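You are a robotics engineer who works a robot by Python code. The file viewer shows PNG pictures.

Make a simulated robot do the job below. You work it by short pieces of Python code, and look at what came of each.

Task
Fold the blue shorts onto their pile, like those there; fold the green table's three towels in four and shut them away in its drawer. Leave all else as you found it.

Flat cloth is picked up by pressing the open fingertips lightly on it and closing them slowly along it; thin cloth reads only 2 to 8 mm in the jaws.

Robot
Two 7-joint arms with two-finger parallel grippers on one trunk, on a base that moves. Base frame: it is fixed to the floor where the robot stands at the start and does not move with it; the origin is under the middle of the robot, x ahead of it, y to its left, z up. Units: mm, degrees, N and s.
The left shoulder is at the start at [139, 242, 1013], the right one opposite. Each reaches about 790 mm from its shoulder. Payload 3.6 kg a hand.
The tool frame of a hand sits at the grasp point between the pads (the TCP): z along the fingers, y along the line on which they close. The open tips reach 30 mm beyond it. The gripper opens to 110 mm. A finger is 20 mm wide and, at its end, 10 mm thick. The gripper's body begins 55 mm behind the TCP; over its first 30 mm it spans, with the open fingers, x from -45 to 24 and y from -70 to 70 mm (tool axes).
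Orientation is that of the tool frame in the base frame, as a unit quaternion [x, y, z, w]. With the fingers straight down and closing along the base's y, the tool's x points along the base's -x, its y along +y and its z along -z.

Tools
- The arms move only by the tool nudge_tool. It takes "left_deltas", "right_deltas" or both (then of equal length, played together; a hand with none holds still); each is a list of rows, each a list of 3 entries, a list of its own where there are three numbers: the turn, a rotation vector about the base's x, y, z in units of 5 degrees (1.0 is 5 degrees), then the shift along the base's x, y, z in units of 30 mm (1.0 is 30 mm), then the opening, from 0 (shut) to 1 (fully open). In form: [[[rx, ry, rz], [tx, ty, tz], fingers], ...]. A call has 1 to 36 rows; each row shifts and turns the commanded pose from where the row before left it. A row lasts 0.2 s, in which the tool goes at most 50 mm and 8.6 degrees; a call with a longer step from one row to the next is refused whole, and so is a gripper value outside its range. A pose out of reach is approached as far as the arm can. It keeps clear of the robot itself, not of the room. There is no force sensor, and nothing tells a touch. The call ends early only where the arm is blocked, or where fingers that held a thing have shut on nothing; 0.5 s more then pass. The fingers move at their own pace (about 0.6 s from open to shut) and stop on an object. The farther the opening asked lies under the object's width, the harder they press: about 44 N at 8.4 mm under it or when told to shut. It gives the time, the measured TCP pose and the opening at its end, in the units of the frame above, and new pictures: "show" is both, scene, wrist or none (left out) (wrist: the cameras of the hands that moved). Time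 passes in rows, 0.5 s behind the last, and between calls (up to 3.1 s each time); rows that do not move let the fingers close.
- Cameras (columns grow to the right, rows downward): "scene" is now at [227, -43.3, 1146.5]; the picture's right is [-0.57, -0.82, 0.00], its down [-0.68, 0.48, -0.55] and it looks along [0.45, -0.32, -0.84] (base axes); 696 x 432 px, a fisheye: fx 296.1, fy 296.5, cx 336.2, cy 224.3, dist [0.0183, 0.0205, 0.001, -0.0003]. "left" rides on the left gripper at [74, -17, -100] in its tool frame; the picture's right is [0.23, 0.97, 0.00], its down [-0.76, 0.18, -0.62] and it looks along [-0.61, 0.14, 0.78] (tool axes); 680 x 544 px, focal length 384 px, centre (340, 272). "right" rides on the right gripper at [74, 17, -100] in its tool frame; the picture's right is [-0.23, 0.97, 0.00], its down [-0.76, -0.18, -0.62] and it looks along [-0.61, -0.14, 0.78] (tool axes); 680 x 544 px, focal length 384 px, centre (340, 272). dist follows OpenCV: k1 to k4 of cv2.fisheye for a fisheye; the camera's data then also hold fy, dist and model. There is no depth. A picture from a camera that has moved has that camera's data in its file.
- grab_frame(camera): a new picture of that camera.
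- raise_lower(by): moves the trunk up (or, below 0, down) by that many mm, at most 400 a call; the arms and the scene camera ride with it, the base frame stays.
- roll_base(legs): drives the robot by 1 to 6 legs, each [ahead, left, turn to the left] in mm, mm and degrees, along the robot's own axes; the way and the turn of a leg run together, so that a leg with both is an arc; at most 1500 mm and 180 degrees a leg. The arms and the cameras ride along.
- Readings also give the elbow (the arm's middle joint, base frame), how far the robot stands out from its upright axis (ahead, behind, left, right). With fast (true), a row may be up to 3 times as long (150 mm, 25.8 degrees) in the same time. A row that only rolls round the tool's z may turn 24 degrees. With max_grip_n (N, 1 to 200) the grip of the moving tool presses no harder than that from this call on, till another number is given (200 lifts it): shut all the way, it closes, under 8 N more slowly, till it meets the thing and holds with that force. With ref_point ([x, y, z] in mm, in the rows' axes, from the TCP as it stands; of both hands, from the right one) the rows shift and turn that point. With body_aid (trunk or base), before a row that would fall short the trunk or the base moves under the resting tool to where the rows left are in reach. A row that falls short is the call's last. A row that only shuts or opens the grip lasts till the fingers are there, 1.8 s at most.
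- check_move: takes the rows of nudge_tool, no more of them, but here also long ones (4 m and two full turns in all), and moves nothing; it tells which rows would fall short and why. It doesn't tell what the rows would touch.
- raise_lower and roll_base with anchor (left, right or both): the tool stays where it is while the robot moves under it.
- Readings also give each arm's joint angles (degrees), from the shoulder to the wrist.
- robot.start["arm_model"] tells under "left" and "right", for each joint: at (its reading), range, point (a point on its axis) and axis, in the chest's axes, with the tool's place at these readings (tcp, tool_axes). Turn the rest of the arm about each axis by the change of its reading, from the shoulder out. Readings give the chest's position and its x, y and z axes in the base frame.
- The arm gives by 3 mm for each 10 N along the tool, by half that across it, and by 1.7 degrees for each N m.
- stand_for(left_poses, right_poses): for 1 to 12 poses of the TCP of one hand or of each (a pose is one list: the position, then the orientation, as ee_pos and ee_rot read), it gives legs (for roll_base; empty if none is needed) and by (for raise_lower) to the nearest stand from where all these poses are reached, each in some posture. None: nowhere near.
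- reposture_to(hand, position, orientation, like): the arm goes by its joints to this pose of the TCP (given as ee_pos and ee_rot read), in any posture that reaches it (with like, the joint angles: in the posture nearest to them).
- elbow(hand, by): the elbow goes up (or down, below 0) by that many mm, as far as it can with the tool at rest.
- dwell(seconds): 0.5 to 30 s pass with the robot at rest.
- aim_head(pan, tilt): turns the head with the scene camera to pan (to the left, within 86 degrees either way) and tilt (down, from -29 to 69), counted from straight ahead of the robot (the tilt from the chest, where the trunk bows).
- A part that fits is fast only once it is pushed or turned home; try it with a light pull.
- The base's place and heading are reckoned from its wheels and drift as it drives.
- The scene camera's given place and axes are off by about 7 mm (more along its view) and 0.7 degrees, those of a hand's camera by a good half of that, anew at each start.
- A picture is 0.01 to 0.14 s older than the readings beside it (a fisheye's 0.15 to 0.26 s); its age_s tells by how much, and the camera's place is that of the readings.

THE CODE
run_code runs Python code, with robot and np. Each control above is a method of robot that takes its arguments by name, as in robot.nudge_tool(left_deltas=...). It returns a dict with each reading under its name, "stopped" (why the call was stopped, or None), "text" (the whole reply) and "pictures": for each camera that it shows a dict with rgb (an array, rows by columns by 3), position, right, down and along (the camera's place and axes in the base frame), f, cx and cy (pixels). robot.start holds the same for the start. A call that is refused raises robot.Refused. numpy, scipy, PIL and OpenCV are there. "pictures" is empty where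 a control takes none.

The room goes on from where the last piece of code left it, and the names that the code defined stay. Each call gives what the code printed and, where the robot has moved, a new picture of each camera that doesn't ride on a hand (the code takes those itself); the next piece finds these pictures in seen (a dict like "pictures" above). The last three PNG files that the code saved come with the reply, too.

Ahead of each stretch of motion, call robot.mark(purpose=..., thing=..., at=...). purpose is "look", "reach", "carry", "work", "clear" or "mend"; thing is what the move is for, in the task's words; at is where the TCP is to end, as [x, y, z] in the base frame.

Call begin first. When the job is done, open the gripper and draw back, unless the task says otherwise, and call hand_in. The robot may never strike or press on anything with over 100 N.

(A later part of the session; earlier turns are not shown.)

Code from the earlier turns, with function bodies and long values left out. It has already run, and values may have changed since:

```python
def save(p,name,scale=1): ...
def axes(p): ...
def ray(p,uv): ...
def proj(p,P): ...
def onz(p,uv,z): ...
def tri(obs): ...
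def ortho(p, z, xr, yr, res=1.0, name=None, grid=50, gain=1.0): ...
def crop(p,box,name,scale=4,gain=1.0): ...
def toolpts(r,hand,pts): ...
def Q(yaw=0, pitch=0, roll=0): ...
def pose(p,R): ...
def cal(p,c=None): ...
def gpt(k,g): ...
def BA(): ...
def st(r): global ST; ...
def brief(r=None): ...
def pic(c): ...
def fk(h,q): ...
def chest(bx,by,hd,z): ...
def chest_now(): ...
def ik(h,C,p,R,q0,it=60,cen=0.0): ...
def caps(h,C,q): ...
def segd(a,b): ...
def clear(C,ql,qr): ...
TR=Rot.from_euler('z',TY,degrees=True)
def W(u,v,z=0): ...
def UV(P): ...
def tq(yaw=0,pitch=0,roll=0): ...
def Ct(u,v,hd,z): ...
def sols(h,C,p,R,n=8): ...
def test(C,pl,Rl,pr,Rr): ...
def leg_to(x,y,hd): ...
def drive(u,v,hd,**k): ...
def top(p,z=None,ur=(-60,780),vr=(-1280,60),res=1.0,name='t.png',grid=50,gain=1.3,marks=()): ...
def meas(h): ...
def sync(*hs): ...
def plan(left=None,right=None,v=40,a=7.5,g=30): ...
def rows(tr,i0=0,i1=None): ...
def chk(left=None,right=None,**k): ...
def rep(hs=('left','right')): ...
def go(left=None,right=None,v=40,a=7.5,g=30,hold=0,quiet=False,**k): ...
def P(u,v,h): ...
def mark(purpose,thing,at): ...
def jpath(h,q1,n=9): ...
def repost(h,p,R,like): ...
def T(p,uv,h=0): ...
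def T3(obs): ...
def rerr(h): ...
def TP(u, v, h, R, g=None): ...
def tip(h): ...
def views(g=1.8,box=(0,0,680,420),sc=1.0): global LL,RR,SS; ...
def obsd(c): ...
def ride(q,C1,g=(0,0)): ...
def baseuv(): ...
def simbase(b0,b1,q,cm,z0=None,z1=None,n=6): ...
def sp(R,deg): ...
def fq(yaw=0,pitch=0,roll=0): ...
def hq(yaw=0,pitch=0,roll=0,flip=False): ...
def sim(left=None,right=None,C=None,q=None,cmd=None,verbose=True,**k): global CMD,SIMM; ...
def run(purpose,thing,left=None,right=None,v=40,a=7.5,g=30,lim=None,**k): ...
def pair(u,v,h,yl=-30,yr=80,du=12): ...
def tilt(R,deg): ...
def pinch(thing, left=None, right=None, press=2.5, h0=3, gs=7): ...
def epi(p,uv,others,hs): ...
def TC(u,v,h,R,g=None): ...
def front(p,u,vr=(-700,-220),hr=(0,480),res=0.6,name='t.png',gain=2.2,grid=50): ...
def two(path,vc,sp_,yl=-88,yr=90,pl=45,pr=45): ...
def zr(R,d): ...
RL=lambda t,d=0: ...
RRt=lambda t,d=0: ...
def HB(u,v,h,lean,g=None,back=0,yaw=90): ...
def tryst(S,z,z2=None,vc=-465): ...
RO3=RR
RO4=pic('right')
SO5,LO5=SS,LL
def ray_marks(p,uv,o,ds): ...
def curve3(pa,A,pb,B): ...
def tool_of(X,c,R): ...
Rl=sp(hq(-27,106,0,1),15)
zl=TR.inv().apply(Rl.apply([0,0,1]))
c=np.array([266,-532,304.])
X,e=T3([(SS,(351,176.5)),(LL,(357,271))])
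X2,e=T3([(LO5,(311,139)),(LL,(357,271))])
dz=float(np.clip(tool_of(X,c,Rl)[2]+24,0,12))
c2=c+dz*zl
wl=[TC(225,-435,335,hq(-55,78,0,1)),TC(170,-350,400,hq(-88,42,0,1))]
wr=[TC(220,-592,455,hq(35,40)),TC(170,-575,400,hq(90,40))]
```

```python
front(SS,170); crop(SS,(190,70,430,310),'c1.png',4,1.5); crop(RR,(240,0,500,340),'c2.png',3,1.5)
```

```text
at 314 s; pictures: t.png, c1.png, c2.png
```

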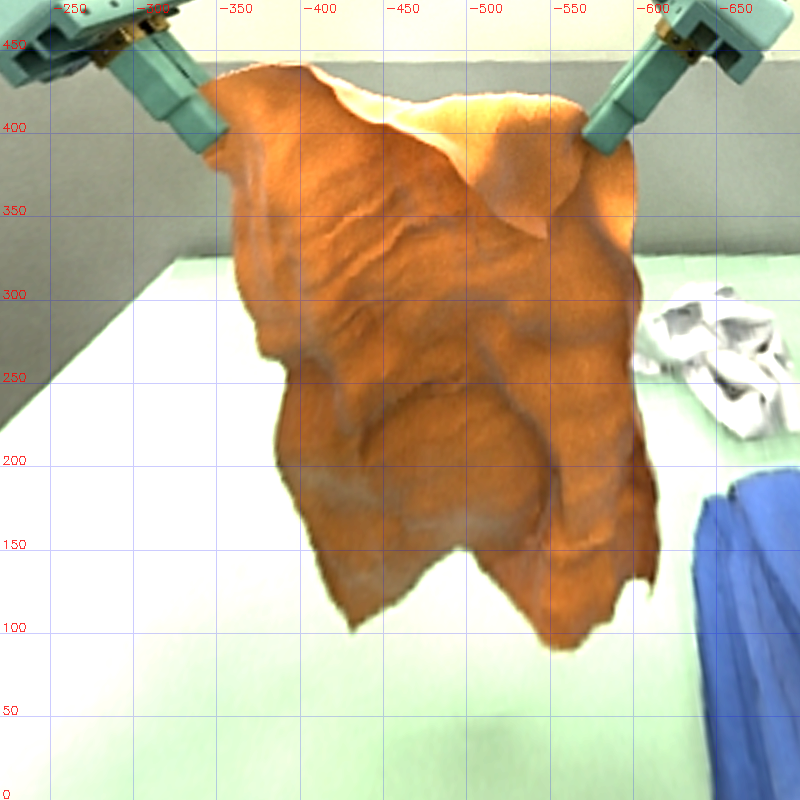

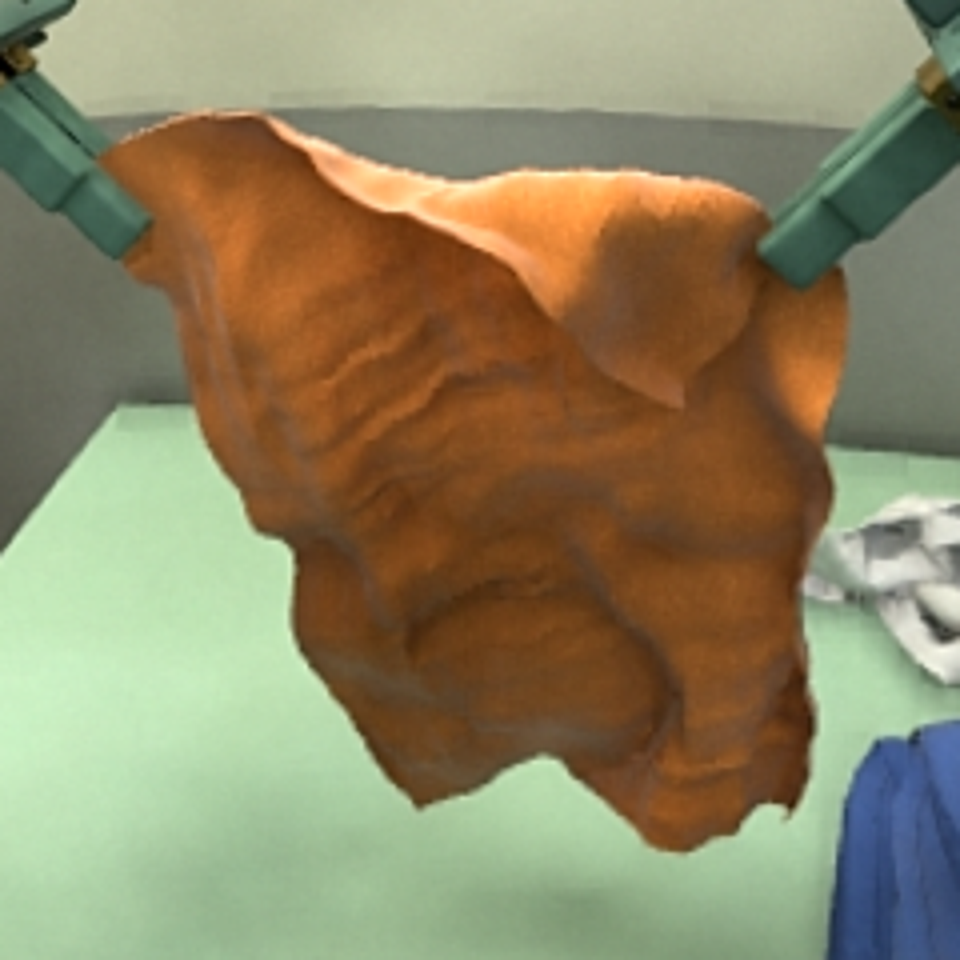

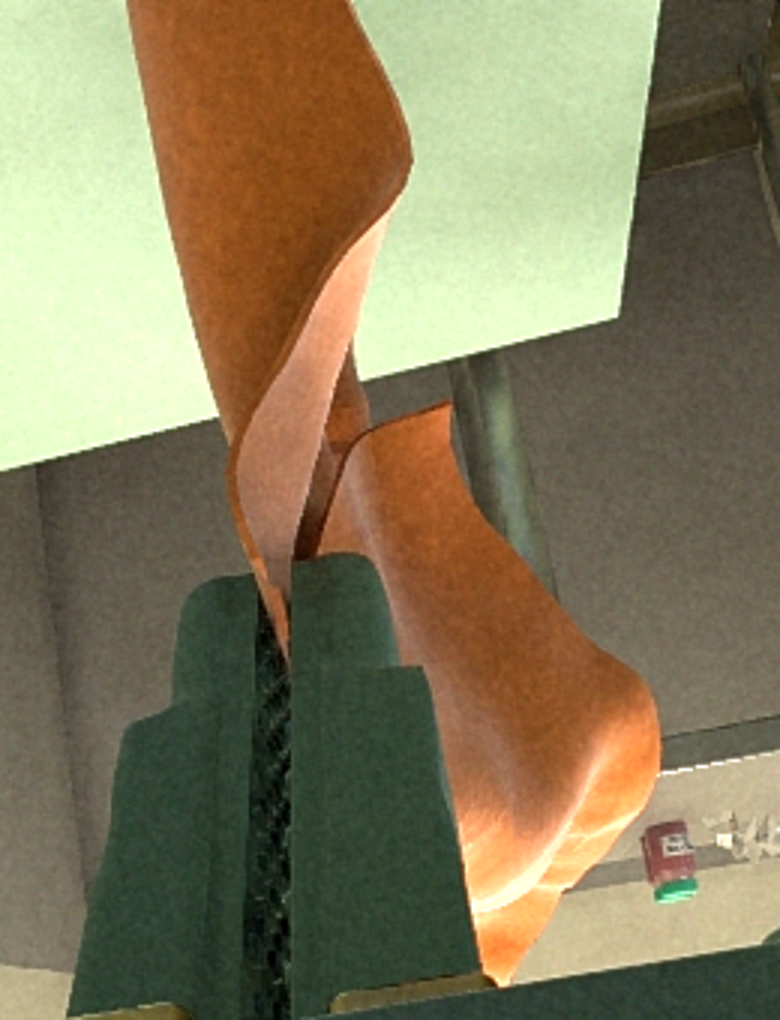

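```python
A,e=T3([(SS,(360.5,171.5)),(RR,(390,135))]); print('apex',A,e,np.linalg.norm(A-[170,-575,400]))
print('BL'); epi(SS,(295,271.5),[LL,RR],[60,80,100,120,140])
print('BR'); epi(SS,(387,274),[LL,RR],[60,80,100,120,140])
crop(LL,(260,0,480,280),'c1.png',4,1.2)
crop(RO4,(230,130,420,330),'c2.png',5,1.6); crop(RO3,(330,100,400,190),'c3.png',10,1.5)
```

```text
apex [ 141.3 -547.5  356.6] [1.7, 1.7] 58.85150805204568
BL
60 [ 206. -419.] d 370 [[281.0, 203.0], [276.0, -53.0]]
80 [ 189. -425.] d 348 [[295.0, 198.0], [293.0, -48.0]]
100 [ 173. -431.] d 327 [[311.0, 192.0], [311.0, -42.0]]
120 [ 157. -437.] d 307 [[327.0, 186.0], [330.0, -36.0]]
140 [ 140. -442.] d 288 [[346.0, 180.0], [351.0, -30.0]]
BR
60 [ 225. -618.] d 341 [[299.0, 50.0], [96.0, -457.0]]
80 [ 208. -615.] d 319 [[313.0, 46.0], [133.0, -439.0]]
100 [ 191. -613.] d 297 [[328.0, 41.0], [172.0, -420.0]]
120 [ 174. -611.] d 276 [[344.0, 36.0], [213.0, -401.0]]
140 [ 157. -608.] d 256 [[362.0, 31.0], [256.0, -380.0]]
at 314 s; pictures: c1.png, c2.png, c3.png
```

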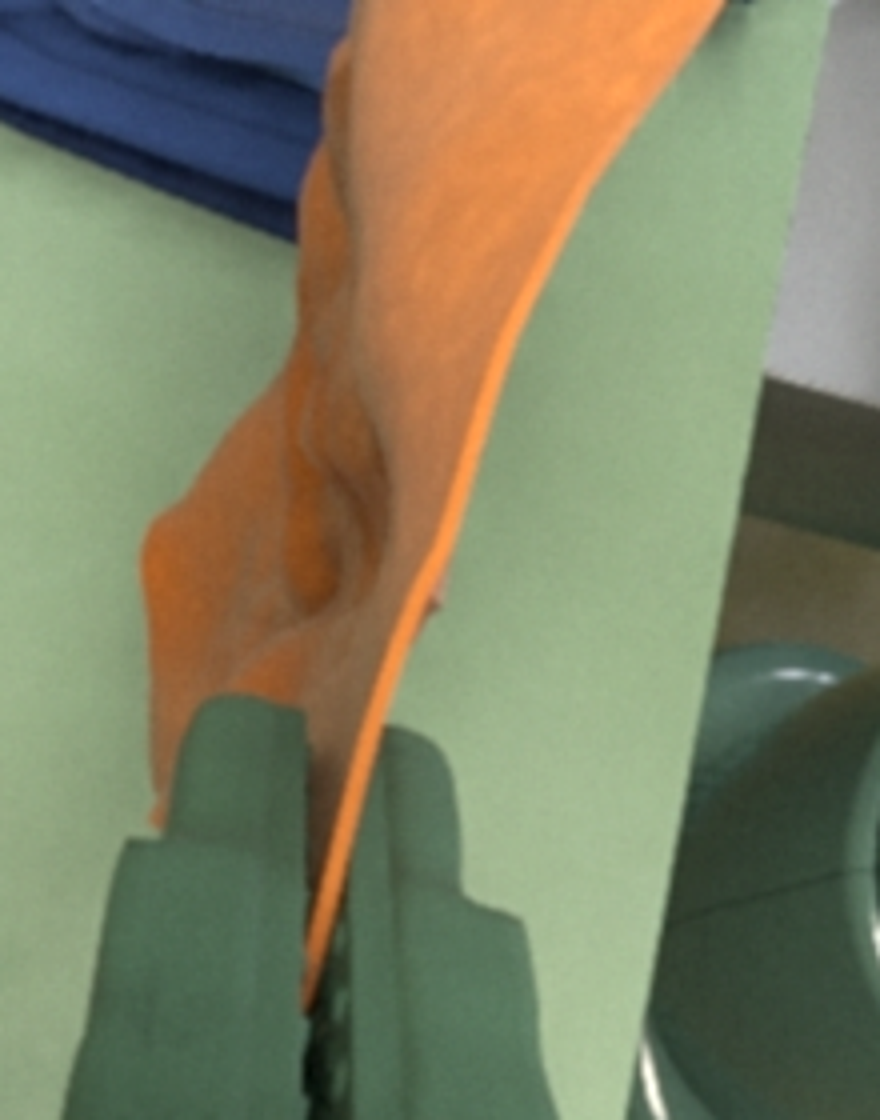

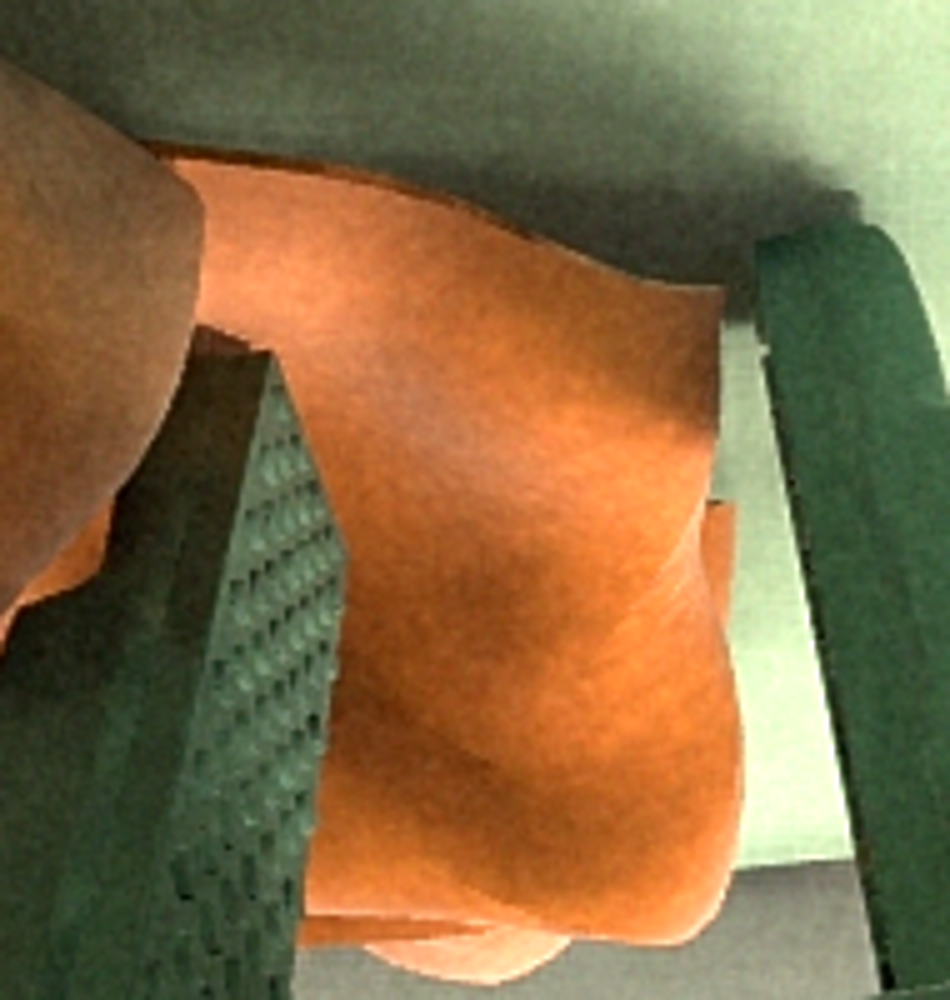

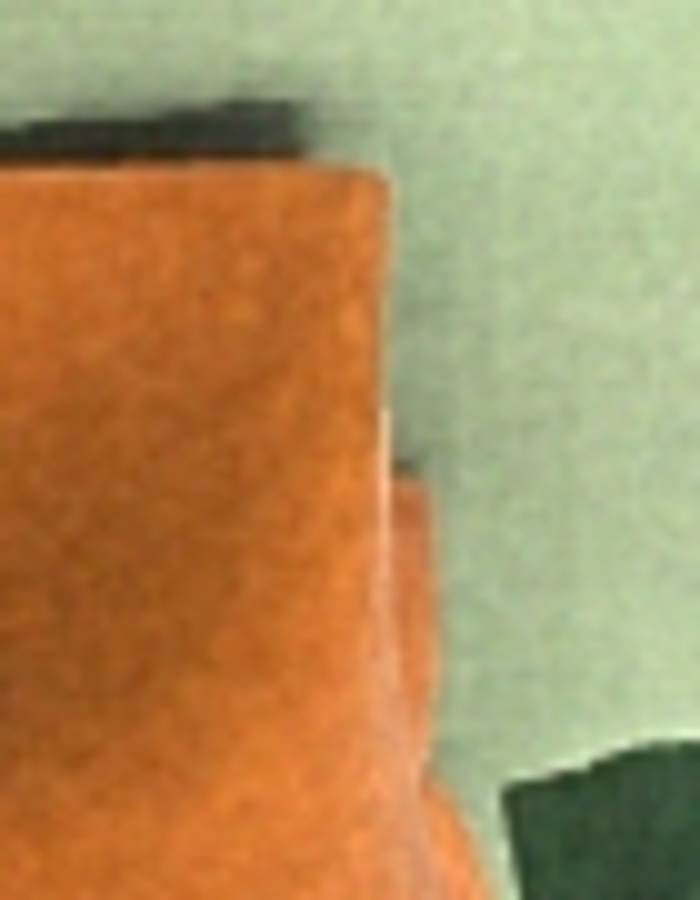

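```python
wl=[TC(165,-370,425,hq(-88,28,0,1)),TC(160,-395,440,hq(-88,15,0,1)),(None,None,None),(None,None,None)]
wr=[TC(165,-572,340,hq(90,62)),TC(160,-540,280,hq(90,85)),(None,None,36),TC(155,-640,285,hq(90,88),44)]
run('mend','orange towel',wl,wr,v=30,g=20)
views(1.2); front(SS,160,gain=1.5)
```

```text
sim 12 err {'left': 0.0, 'right': 0.0} {'table': (88, 7)}
   left [130, 16, -94, 56, -99, 127, -98] elb [ -84. -223. 1340.]
   right [28, 29, 3, 110, 135, -88, -25] elb [ -78. -934.  935.]
12 rows: every row is in reach
12 rows, chest [164.8, -45.9, 1184.6]
left uvh [ 159.3 -387.4  468.5] err [-0.4  0.   0. ] 0.2 gap 1.9 q [122, 15, -78, 57, -120, 139, -102]
right uvh [ 155.  -669.1  285.7] err [-0.   0.3 -0.3] 0.4 gap 42.4 q [28, 26, 6, 110, 134, -94, -21]
at 320 s; pictures: scene, w.png, s.png, t.png
```

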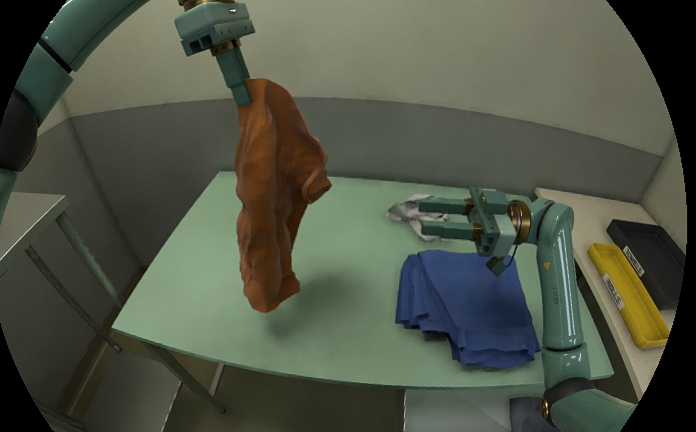

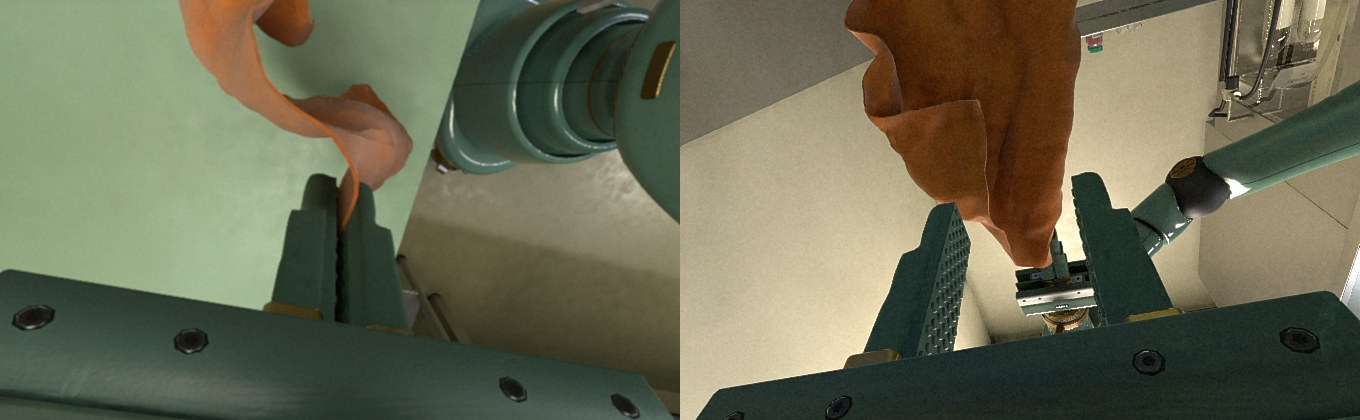

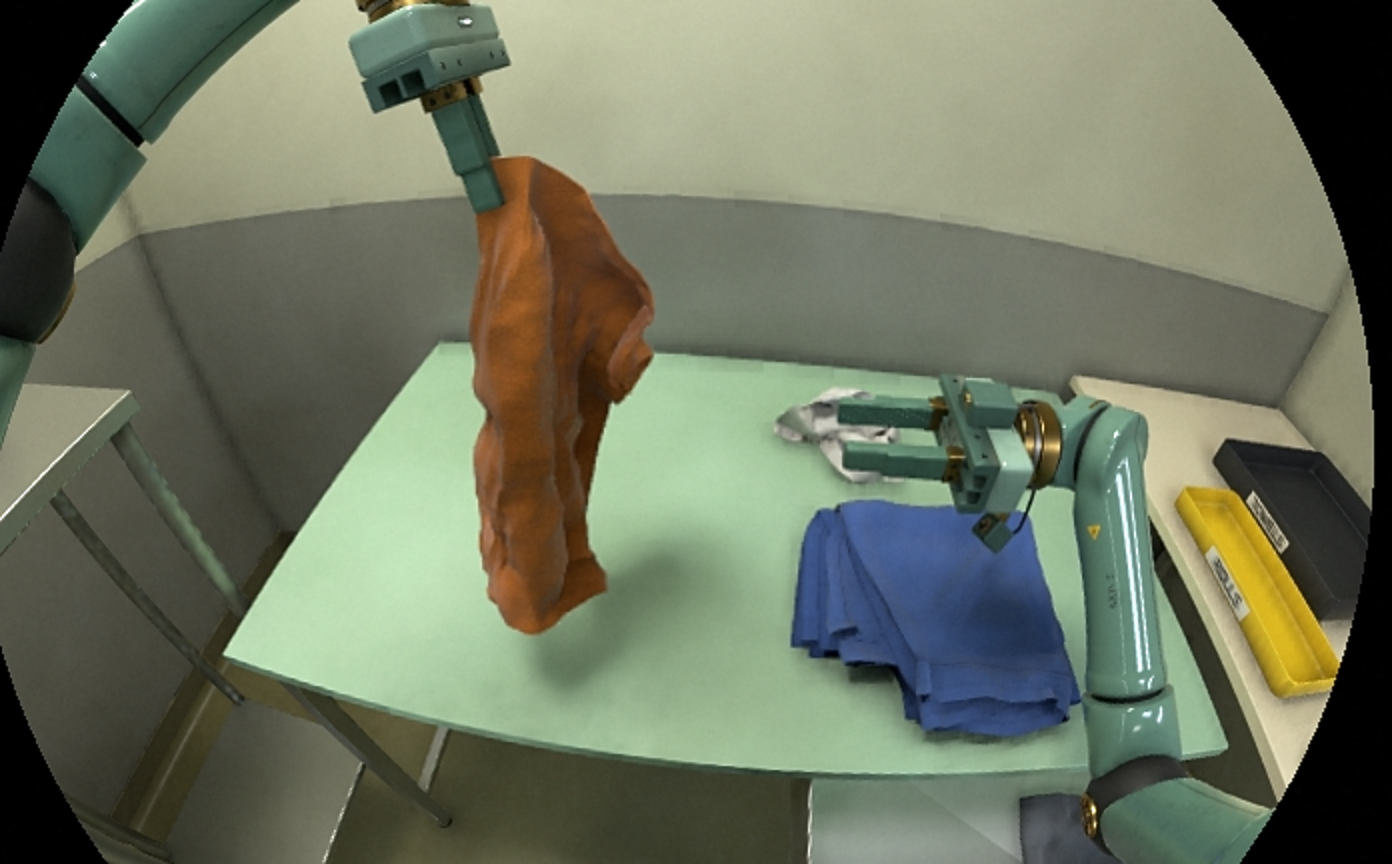

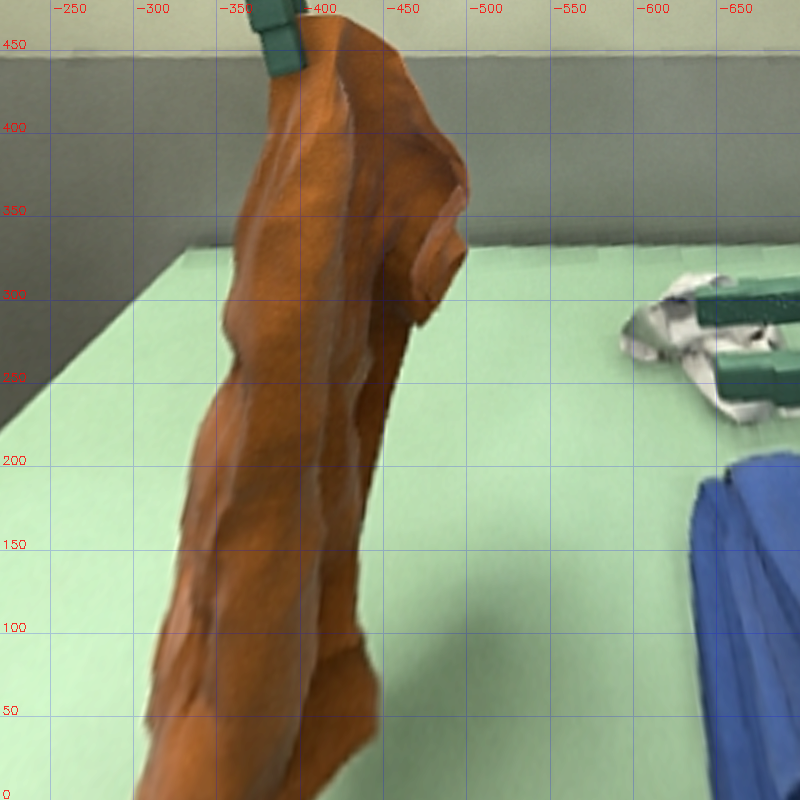

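```python
SO6,RO6=SS,RR
crop(SS,(280,120,350,220),'c1.png',9,1.8); crop(RR,(140,0,420,280),'c2.png',3.3,2.2)
epi(SS,(308,200),[RR,LL],[230,250,260,270,280])
E=curve3(RR,[(299,100),(305,150),(308,215),(260,102),(220,113),(188,115)],SS,[(325,154),(315,170),(305,185),(305,194),(309,201),(318,190),(326,178)])
```

```text
230 [ 238. -452.] d 210 [[209.0, 48.0], [242.0, 45.0]]
250 [ 211. -458.] d 191 [[252.0, 70.0], [276.0, 42.0]]
260 [ 198. -462.] d 184 [[273.0, 81.0], [294.0, 40.0]]
270 [ 184. -465.] d 177 [[294.0, 91.0], [313.0, 39.0]]
280 [ 171. -469.] d 172 [[315.0, 102.0], [334.0, 37.0]]
(299, 100) [307. 197.] [ 182.8 -463.7  276.7] 0.1
(305, 150) [323. 182.] [ 184.5 -490.8  305.9] 0.3
(308, 215) [325. 154.] [ 194.4 -494.4  352.6] 3.2
(260, 102) [316. 192.] [ 209.2 -474.4  269.7] 0.1
(220, 113) [310. 178.] [ 247.3 -455.6  273.2] 0.1
(188, 115) [313. 172.] [ 272.2 -456.5  268.8] 0.3
at 320 s; pictures: c1.png, c2.png
```

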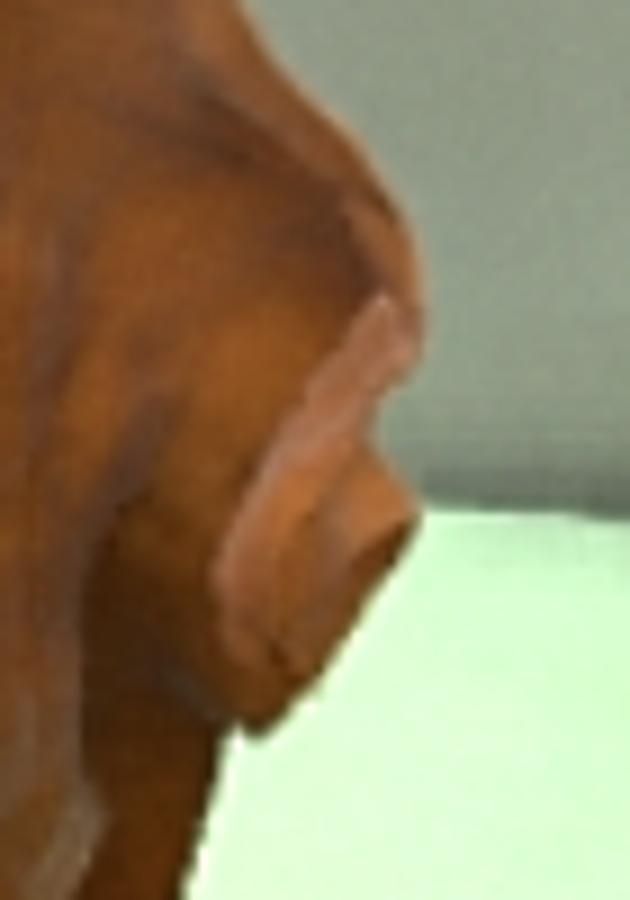

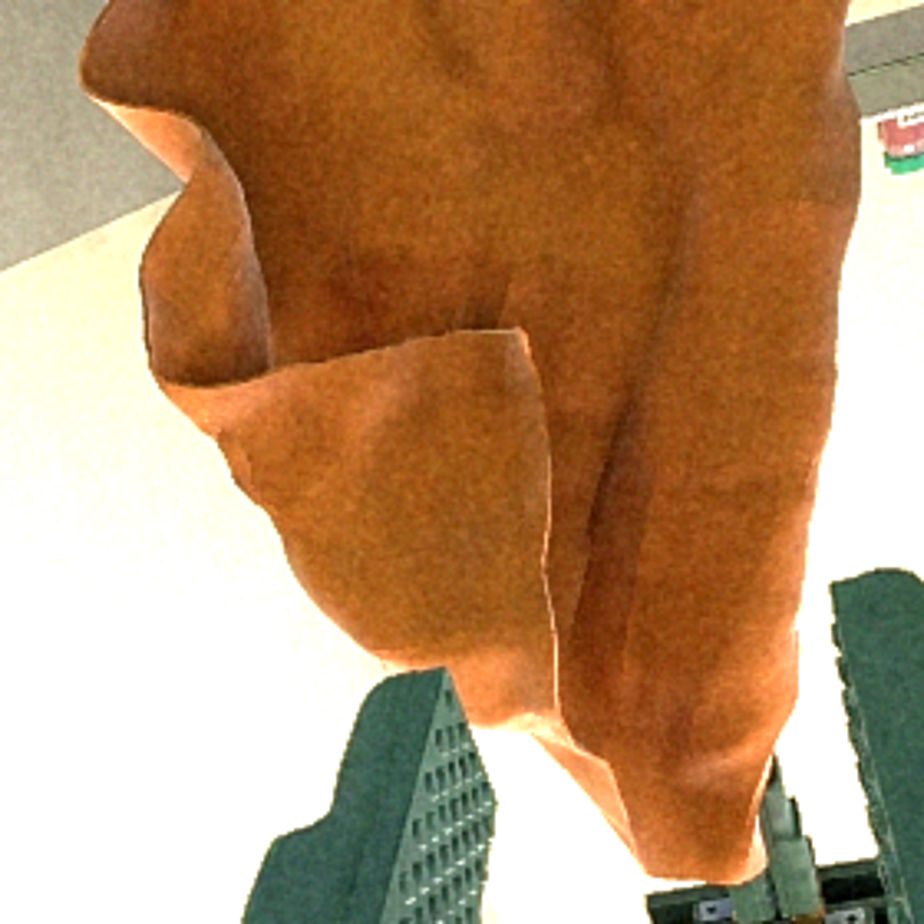

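```python
E1=curve3(RR,[(299,100),(305,130),(306,170),(308,215)],SS,[(323,153),(315,162),(308,173),(304,185),(305,194),(308,201)])
E2=curve3(RR,[(270,102),(240,108),(215,114),(192,116)],SS,[(308,201),(312,199),(318,190),(326,177)])
print('panel'); 
for uv in((412,145),(400,115),(330,125),(290,100),(255,60),(250,20)):
    print(uv,T(LL,[uv],295))
c=np.array([201,-467,296.])
for yw,pt in((10,110),(15,115)):
    Rr=hq(yw,pt); zr_=TR.inv().apply(Rr.apply([0,0,1]))
    print(tool_of(np.r_[E1,E2],c,Rr).tolist())
    wr=[TC(135,-560,280,hq(50,98),34),TC(*(c-60*zr_),Rr,32)]
    sim(None,wr+[TC(*c,Rr)]); chk(None,wr+[TC(*c,Rr)])
```

```text
(299, 100) [306. 197.] [ 182.9 -463.   276.8] 0.0
(305, 130) [304. 184.] [ 185.1 -460.7  299.6] 0.1
(306, 170) [312. 168.] [ 191.2 -472.1  326.9] 0.2
(308, 215) [323. 153.] [ 194.9 -491.4  354. ] 3.3
(270, 102) [316. 194.] [ 202.  -474.2  271.1] 0.2
(240, 108) [320. 187.] [ 224.2 -477.6  270. ] 0.5
(215, 114) [323. 182.] [ 242.3 -479.5  268.6] 0.5
(192, 116) [325. 178.] [ 259.1 -481.1  266.5] 0.4
panel
(412, 145) [[  99.7 -416.2]]
(400, 115) [[ 114.6 -433.1]]
(330, 125) [[ 160.4 -414.5]]
(290, 100) [[ 190.5 -423.1]]
(255, 60) [[ 217.2 -440.6]]
(250, 20) [[ 223.8 -461.6]]
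[[12.0, 7.0, -23.0], [-8.0, 9.0, -12.0], [-33.0, -3.0, 1.0], [-58.0, -23.0, 10.0], [23.0, -7.0, -9.0], [32.0, -14.0, 11.0], [39.0, -19.0, 27.0], [46.0, -24.0, 41.0]]
sim 13 err {'right': 97.7} {'body': (-41, 11), 'table': (66, 12), 'drawerfront': (41, 5), 'dleft': (76, 6)}
   right [3, -22, -18, 107, 37, 5, -84] elb [-251. -685.  895.]
13 rows: every row is in reach
[[10.0, 9.0, -23.0], [-9.0, 10.0, -11.0], [-33.0, -2.0, 3.0], [-58.0, -22.0, 13.0], [22.0, -7.0, -11.0], [32.0, -16.0, 7.0], [40.0, -23.0, 22.0], [49.0, -29.0, 35.0]]
sim 13 err {'right': 15.3} {'body': (-33, 11), 'table': (95, 11), 'drawerfront': (41, 5), 'dleft': (72, 13)}
   right [12, -22, -27, 105, 65, 19, -102] elb [-213. -675.  898.]
13 rows: every row is in reach
at 323 s; pictures: scene
```

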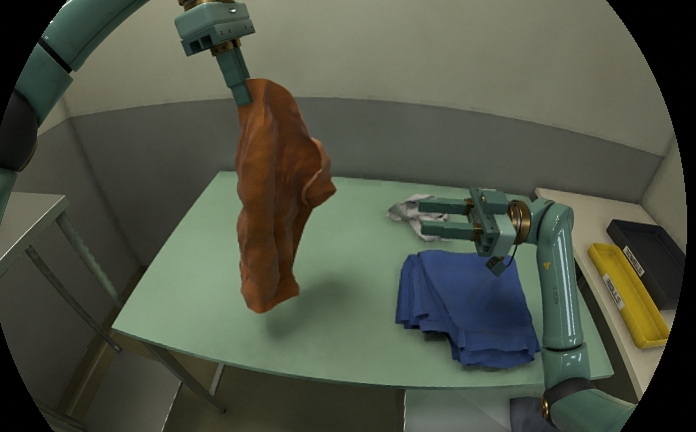

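```python
wl=[TC(175,-465,455,hq(-43,15,0,1))]
wr=[TC(180,-580,278,hq(52,106),34)]
run('mend','orange towel',wl,wr,v=20,a=5.5)
sim(None,[TC(255,-495,310,hq(50,110))])
st(robot.dwell(seconds=1.0)); views(1.4); crop(SS,(250,60,450,280),'s.png',4.5,1.5)
```

```text
sim 9 err {'left': 0.0, 'right': 0.0} {'body': (78, 9), 'table': (93, 1), 'drawerfront': (43, 9), 'dleft': (76, 9)}
   left [130, 8, -87, 59, -107, 119, -39] elb [ -73. -262. 1346.]
   right [9, -7, 4, 125, 85, -56, -42] elb [-201. -764.  872.]
9 rows: every row is in reach
9 rows, chest [164.7, -46.3, 1184.5]
left uvh [ 168.2 -461.1  483.3] err [-1.2 -1.3 -0.2] 0.2 gap 1.9 q [120, 6, -67, 60, -134, 136, -47]
right uvh [ 161.8 -603.2  269.5] err [-0.7 -0.8 -0.4] 0.1 gap 33.4 q [9, -2, 2, 126, 84, -50, -41]
sim 3 err {'right': 0.0} {'body': (107, 0), 'table': (92, 3), 'drawerfront': (41, 0), 'dleft': (81, 2)}
   right [26, -6, -9, 106, 74, -34, -47] elb [-115. -745.  895.]
at 329 s; pictures: scene, w.png, s.png
```

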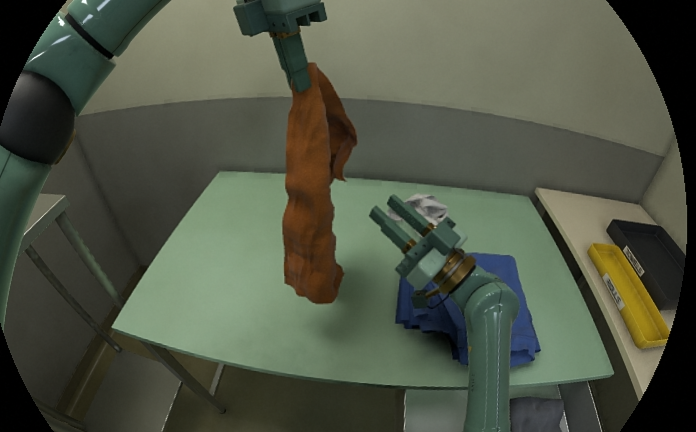

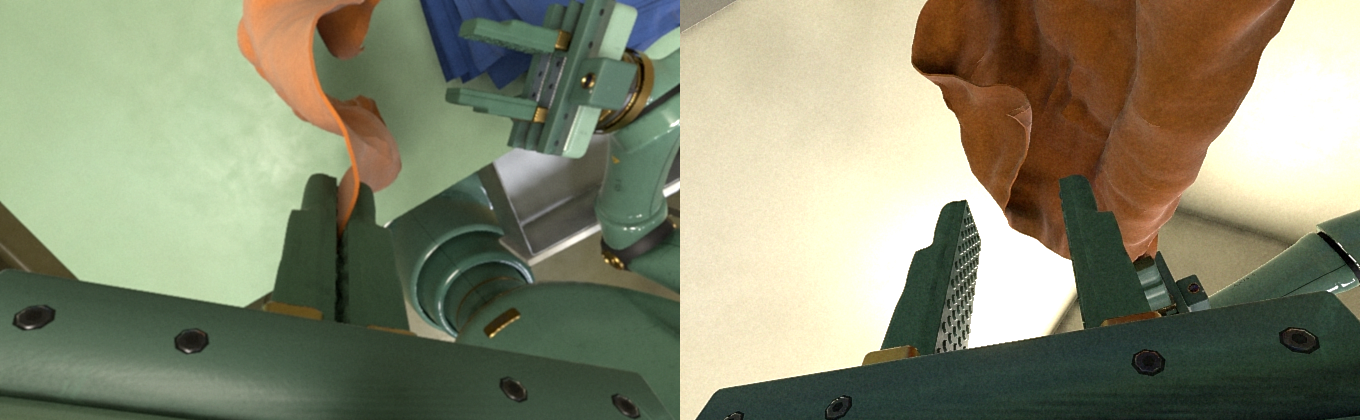

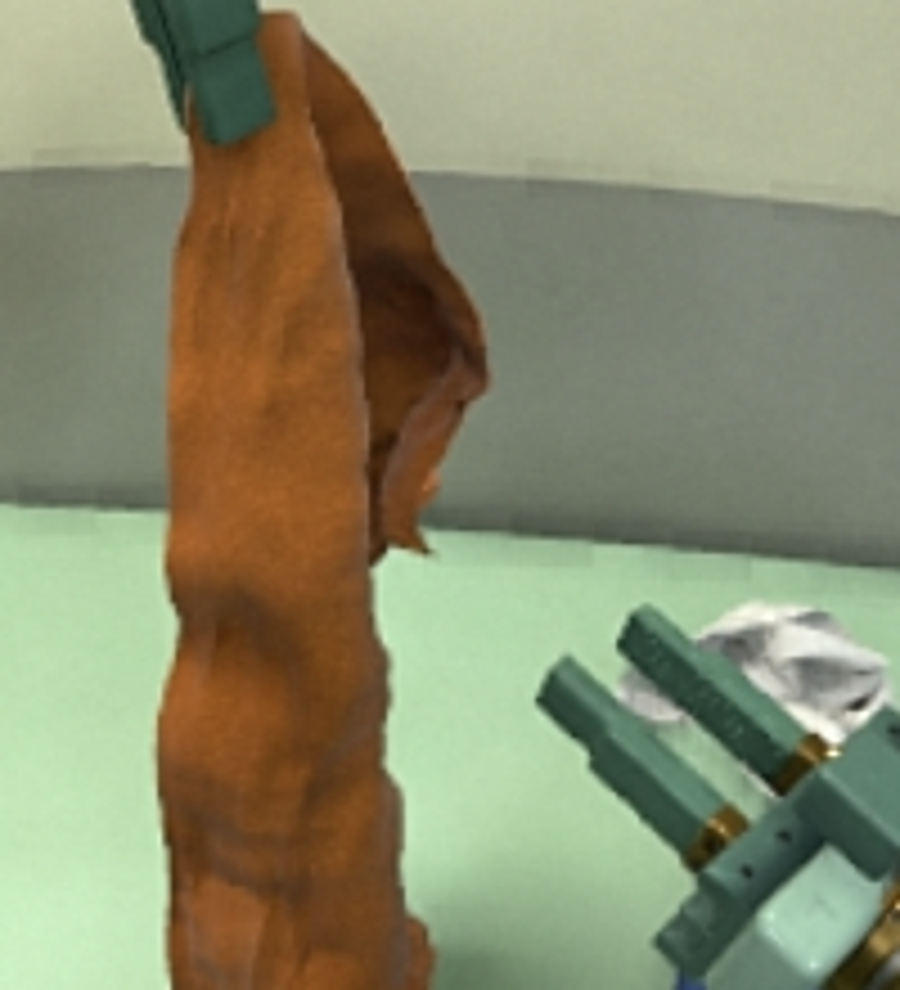

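```python
SO7,RO7=SS,RR
crop(SS,(315,120,375,200),'c1.png',11,1.8); crop(RR,(220,40,420,260),'c2.png',4.5,2.0)
epi(SS,(346.5,183),[RR,LL],[270,280,290,300])
print(T3([(SS,(346.5,183)),(RR,(329,115))]))
```

```text
270 [ 243. -522.] d 87 [[293.0, 81.0], [340.0, 18.0]]
280 [ 228. -523.] d 76 [[321.0, 105.0], [354.0, 37.0]]
290 [ 212. -524.] d 69 [[349.0, 130.0], [368.0, 56.0]]
300 [ 196. -526.] d 66 [[377.0, 154.0], [382.0, 75.0]]
(array([ 222.8, -523.8,  283.5]), [0.5, 0.5])
at 329 s; pictures: c1.png, c2.png
```

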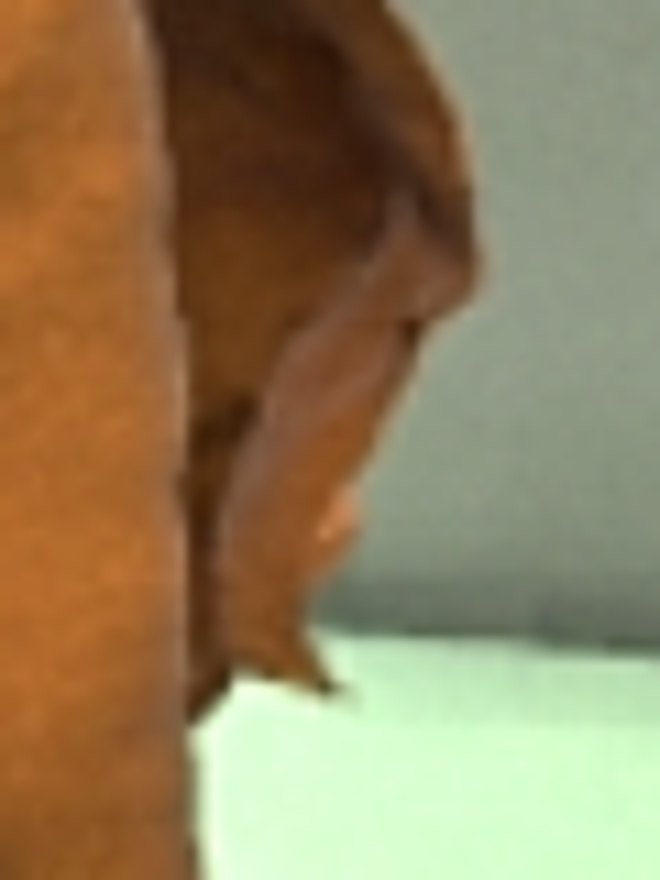

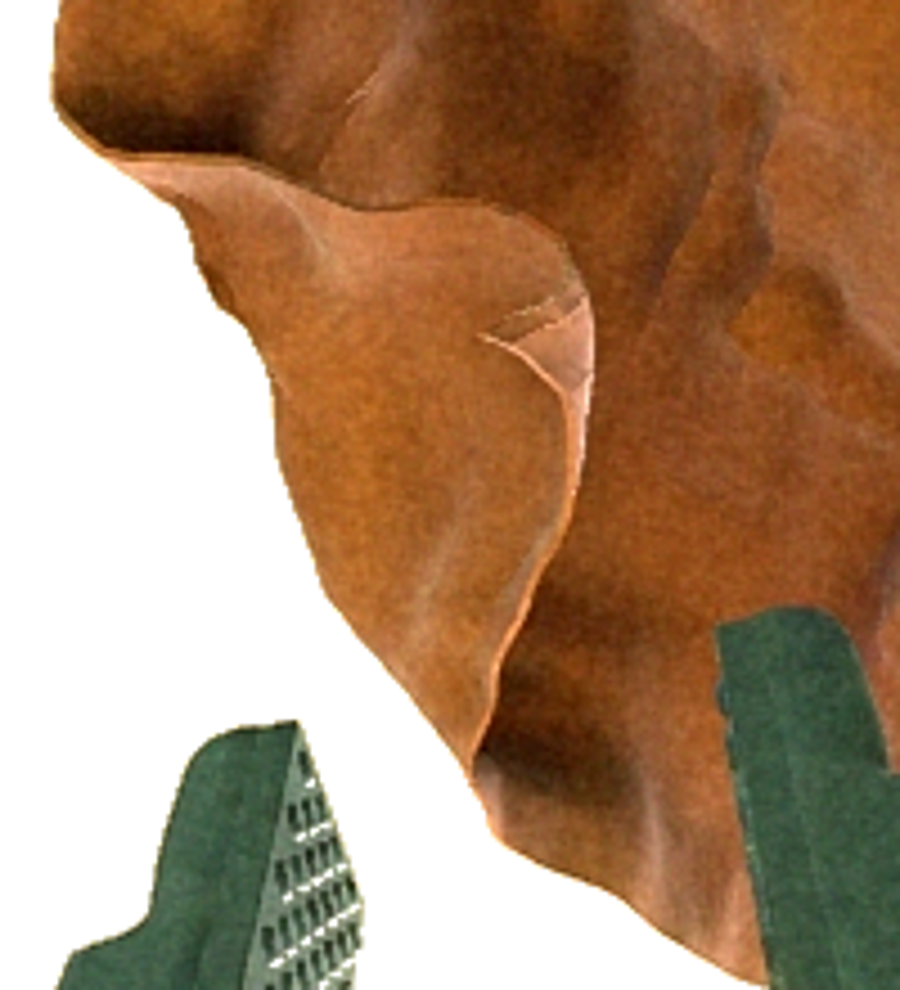

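```python
E1=curve3(RR,[(329,115),(345,128),(347,150),(332,185)],SS,[(352,137),(343,148),(337.5,159),(335,170),(336,180),(346.5,183)])
E2=curve3(RR,[(349,106),(330,86),(300,87),(270,75)],SS,[(346.5,183),(336,181),(333,185),(340,176),(347,168)])
c=np.array([237,-499,296.])
for yw,pt,s_ in((55,112,0),(55,112,-15),(55,112,15)):
    Rr=sp(hq(yw,pt),s_); print(tool_of(np.r_[E1,E2],c,Rr).tolist())
for uv in((400,160),(380,115),(335,125),(315,90),(312,50)): print(uv,T(LL,[uv],295))
```

```text
(329, 115) [336. 166.] [ 243.7 -502.6  301.8] 0.1
(345, 128) [336. 166.] [ 233.  -503.8  307.7] 0.1
(347, 150) [338. 159.] [ 233.2 -506.4  321.6] 0.1
(332, 185) [345. 145.] [ 242.9 -517.9  342.9] 0.1
(349, 106) [340. 182.] [ 219.8 -511.7  286.4] 0.2
(330, 86) [337. 180.] [ 234.3 -506.   280.8] 0.1
(300, 87) [346. 183.] [ 239.5 -521.9  272.5] 0.0
(270, 75) [343. 173.] [ 269.5 -512.3  275. ] 0.2
[[-5.0, -8.0, 3.0], [-13.0, 1.0, -1.0], [-27.0, -1.0, 2.0], [-48.0, -16.0, 6.0], [1.0, 7.0, -22.0], [11.0, -2.0, -12.0], [15.0, -15.0, -25.0], [22.0, -34.0, -1.0]]
[[-3.0, -9.0, 3.0], [-13.0, -3.0, -1.0], [-26.0, -8.0, 2.0], [-42.0, -28.0, 6.0], [-0.0, 7.0, -22.0], [11.0, 1.0, -12.0], [19.0, -11.0, -25.0], [30.0, -27.0, -1.0]]
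[[-7.0, -6.0, 3.0], [-13.0, 4.0, -1.0], [-26.0, 6.0, 2.0], [-50.0, -3.0, 6.0], [3.0, 6.0, -22.0], [11.0, -5.0, -12.0], [11.0, -19.0, -25.0], [13.0, -39.0, -1.0]]
(400, 160) [[ 137.8 -511.4]]
(380, 115) [[ 174.  -513.2]]
(335, 125) [[ 184.9 -481.3]]
(315, 90) [[ 212.1 -480.9]]
(312, 50) [[ 234.1 -492.2]]
at 329 s; pictures: none, as the robot has not moved
```

```python
Rr=sp(hq(52,112),6); zr_=TR.inv().apply(Rr.apply([0,0,1])); c=np.array([237,-503,296.])
run('mend','orange towel',None,[TC(*(c-48*zr_),Rr,38),TC(*c,Rr,38)],v=[22,14])
views(1.4); crop(SS,(280,100,420,240),'s.png',6,1.5); crop(RR,(200,60,480,340),'c2.png',3,1.8)
```

```text
sim 6 err {'right': 0.0} {'body': (106, 1), 'table': (88, 6), 'drawerfront': (41, 0), 'dleft': (86, 3)}
   right [23, -2, -11, 107, 85, -30, -50] elb [-126. -772.  887.]
6 rows: every row is in reach
6 rows, chest [164.7, -45.9, 1185.0]
right uvh [ 219.8 -524.2  284. ] err [-0.4  0.4 -0.9] 0.3 gap 37.4 q [22, -7, -7, 107, 86, -37, -52]
at 332 s; pictures: scene, w.png, s.png, c2.png
```

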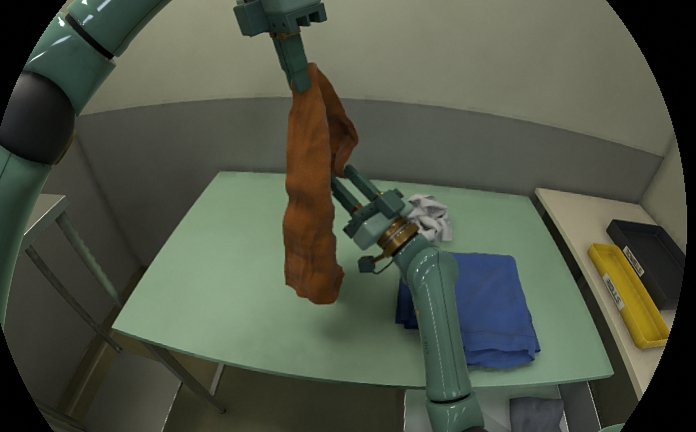

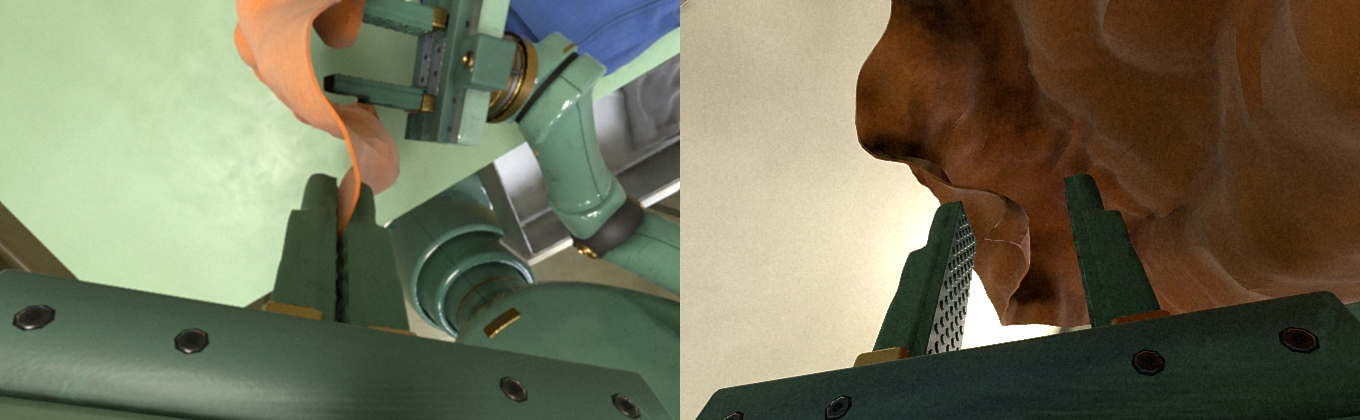

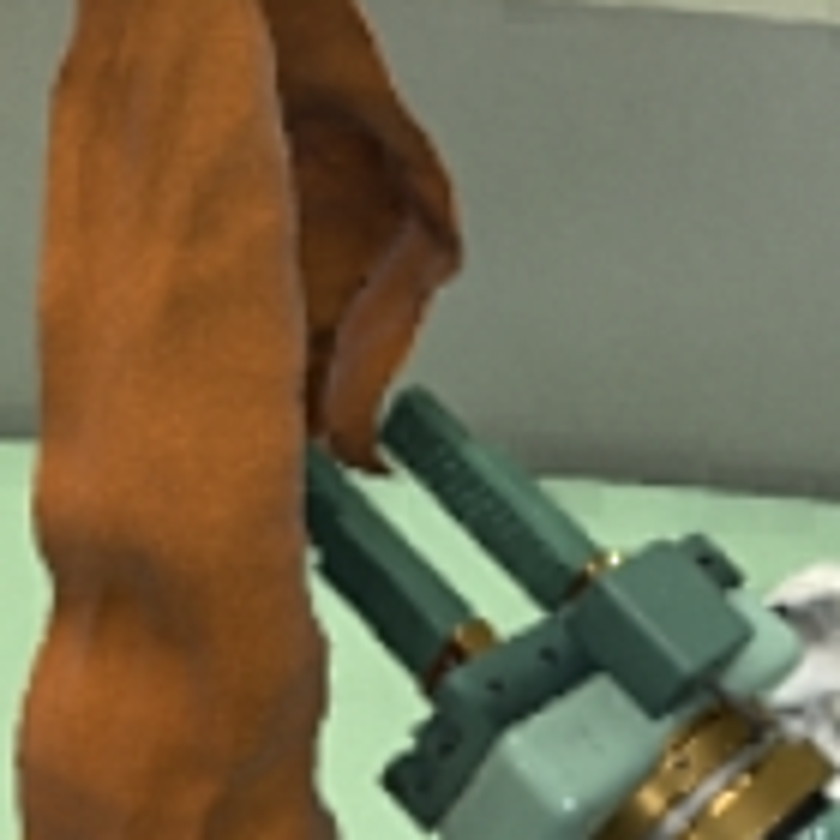

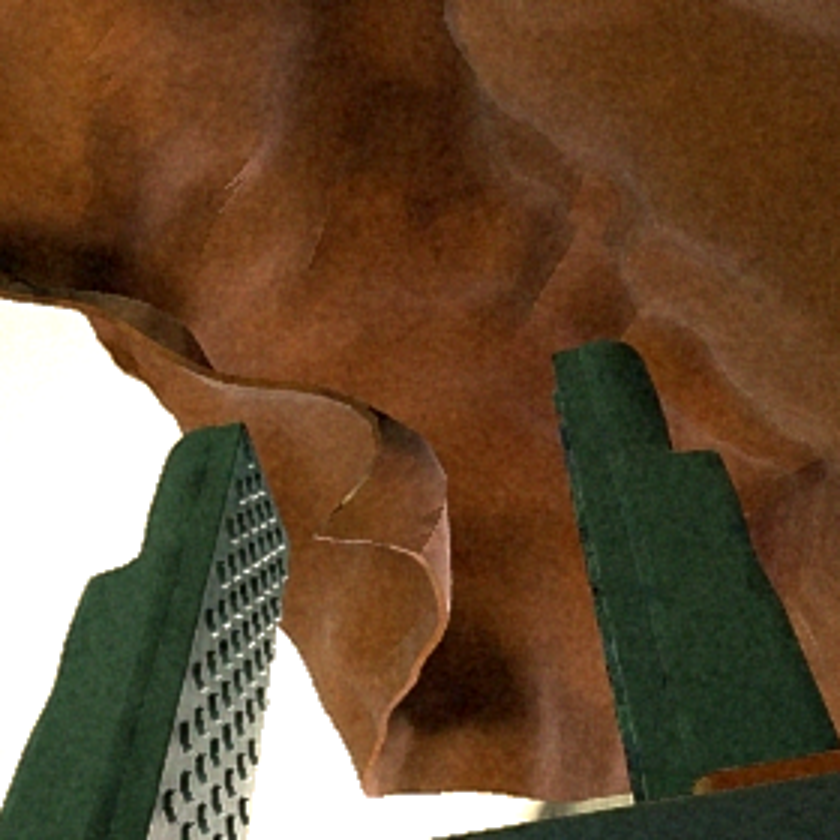

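```python
X,e=T3([(SS,(345,178.5)),(RR,(305,239))]); tl=tool_of(X,c,Rr); print(X,e,tl)
c2=c+float(np.clip(tl[2]+25,0,10))*zr_
run('mend','orange towel',None,[TC(*c2,Rr,32),(None,None,0)],g=14,hold=1)
print(ST['right_finger_gap']); RO8=pic('right')
if ST['right_finger_gap']>1:
    wl=[TC(172,-410,435,hq(-66,24,0,1)),TC(160,-345,400,hq(-88,32,0,1))]
    wr=[TC(205,-555,335,hq(75,82)),TC(160,-580,400,hq(90,42))]
    run('work','orange towel',wl,wr,v=30,a=7)
    print(ST['left_finger_gap'],ST['right_finger_gap'],rerr('left'),rerr('right'))
views(1.2); front(SS,160,gain=1.5)
```

```text
[ 232.8 -521.   286.3] [1.5, 1.5] [  2.  -8. -19.]
sim 3 err {'right': 0.0} {'body': (117, 0), 'table': (87, 3), 'drawerfront': (74, 0), 'dleft': (82, 0)}
   right [24, -1, -12, 106, 85, -29, -50] elb [-120. -773.  889.]
3 rows: every row is in reach
4 rows, chest [164.5, -46.1, 1185.0]
right uvh [ 223.1 -520.7  286.7] err [-0.5 -0.5 -0.5] 0.3 gap 1.9 q [22, -8, -7, 106, 85, -37, -51]
1.9
sim 12 err {'left': 0.0, 'right': 0.0} {'body': (118, 0), 'table': (81, 3), 'drawerfront': (78, 0), 'dleft': (82, 0)}
   left [116, 31, -82, 65, -94, 118, -96] elb [ -98. -146. 1272.]
   right [91, 38, -44, 100, 138, -111, 23] elb [  66. -923. 1169.]
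12 rows: every row is in reach
12 rows, chest [164.0, -46.2, 1186.8]
left uvh [ 158.3 -329.3  425. ] err [-1.2  0.1 -0. ] 0.5 gap 1.9 q [106, 28, -62, 65, -117, 132, -100]
right uvh [ 159.  -599.8  421. ] err [-1.  -0.1 -0.9] 0.4 gap 1.8 q [89, 37, -42, 100, 138, -113, 24]
1.9 1.8 [ 0.1   0.43 -0.12] [-0.22 -0.28 -0.23]
at 338 s; pictures: scene, w.png, s.png, t.png
```

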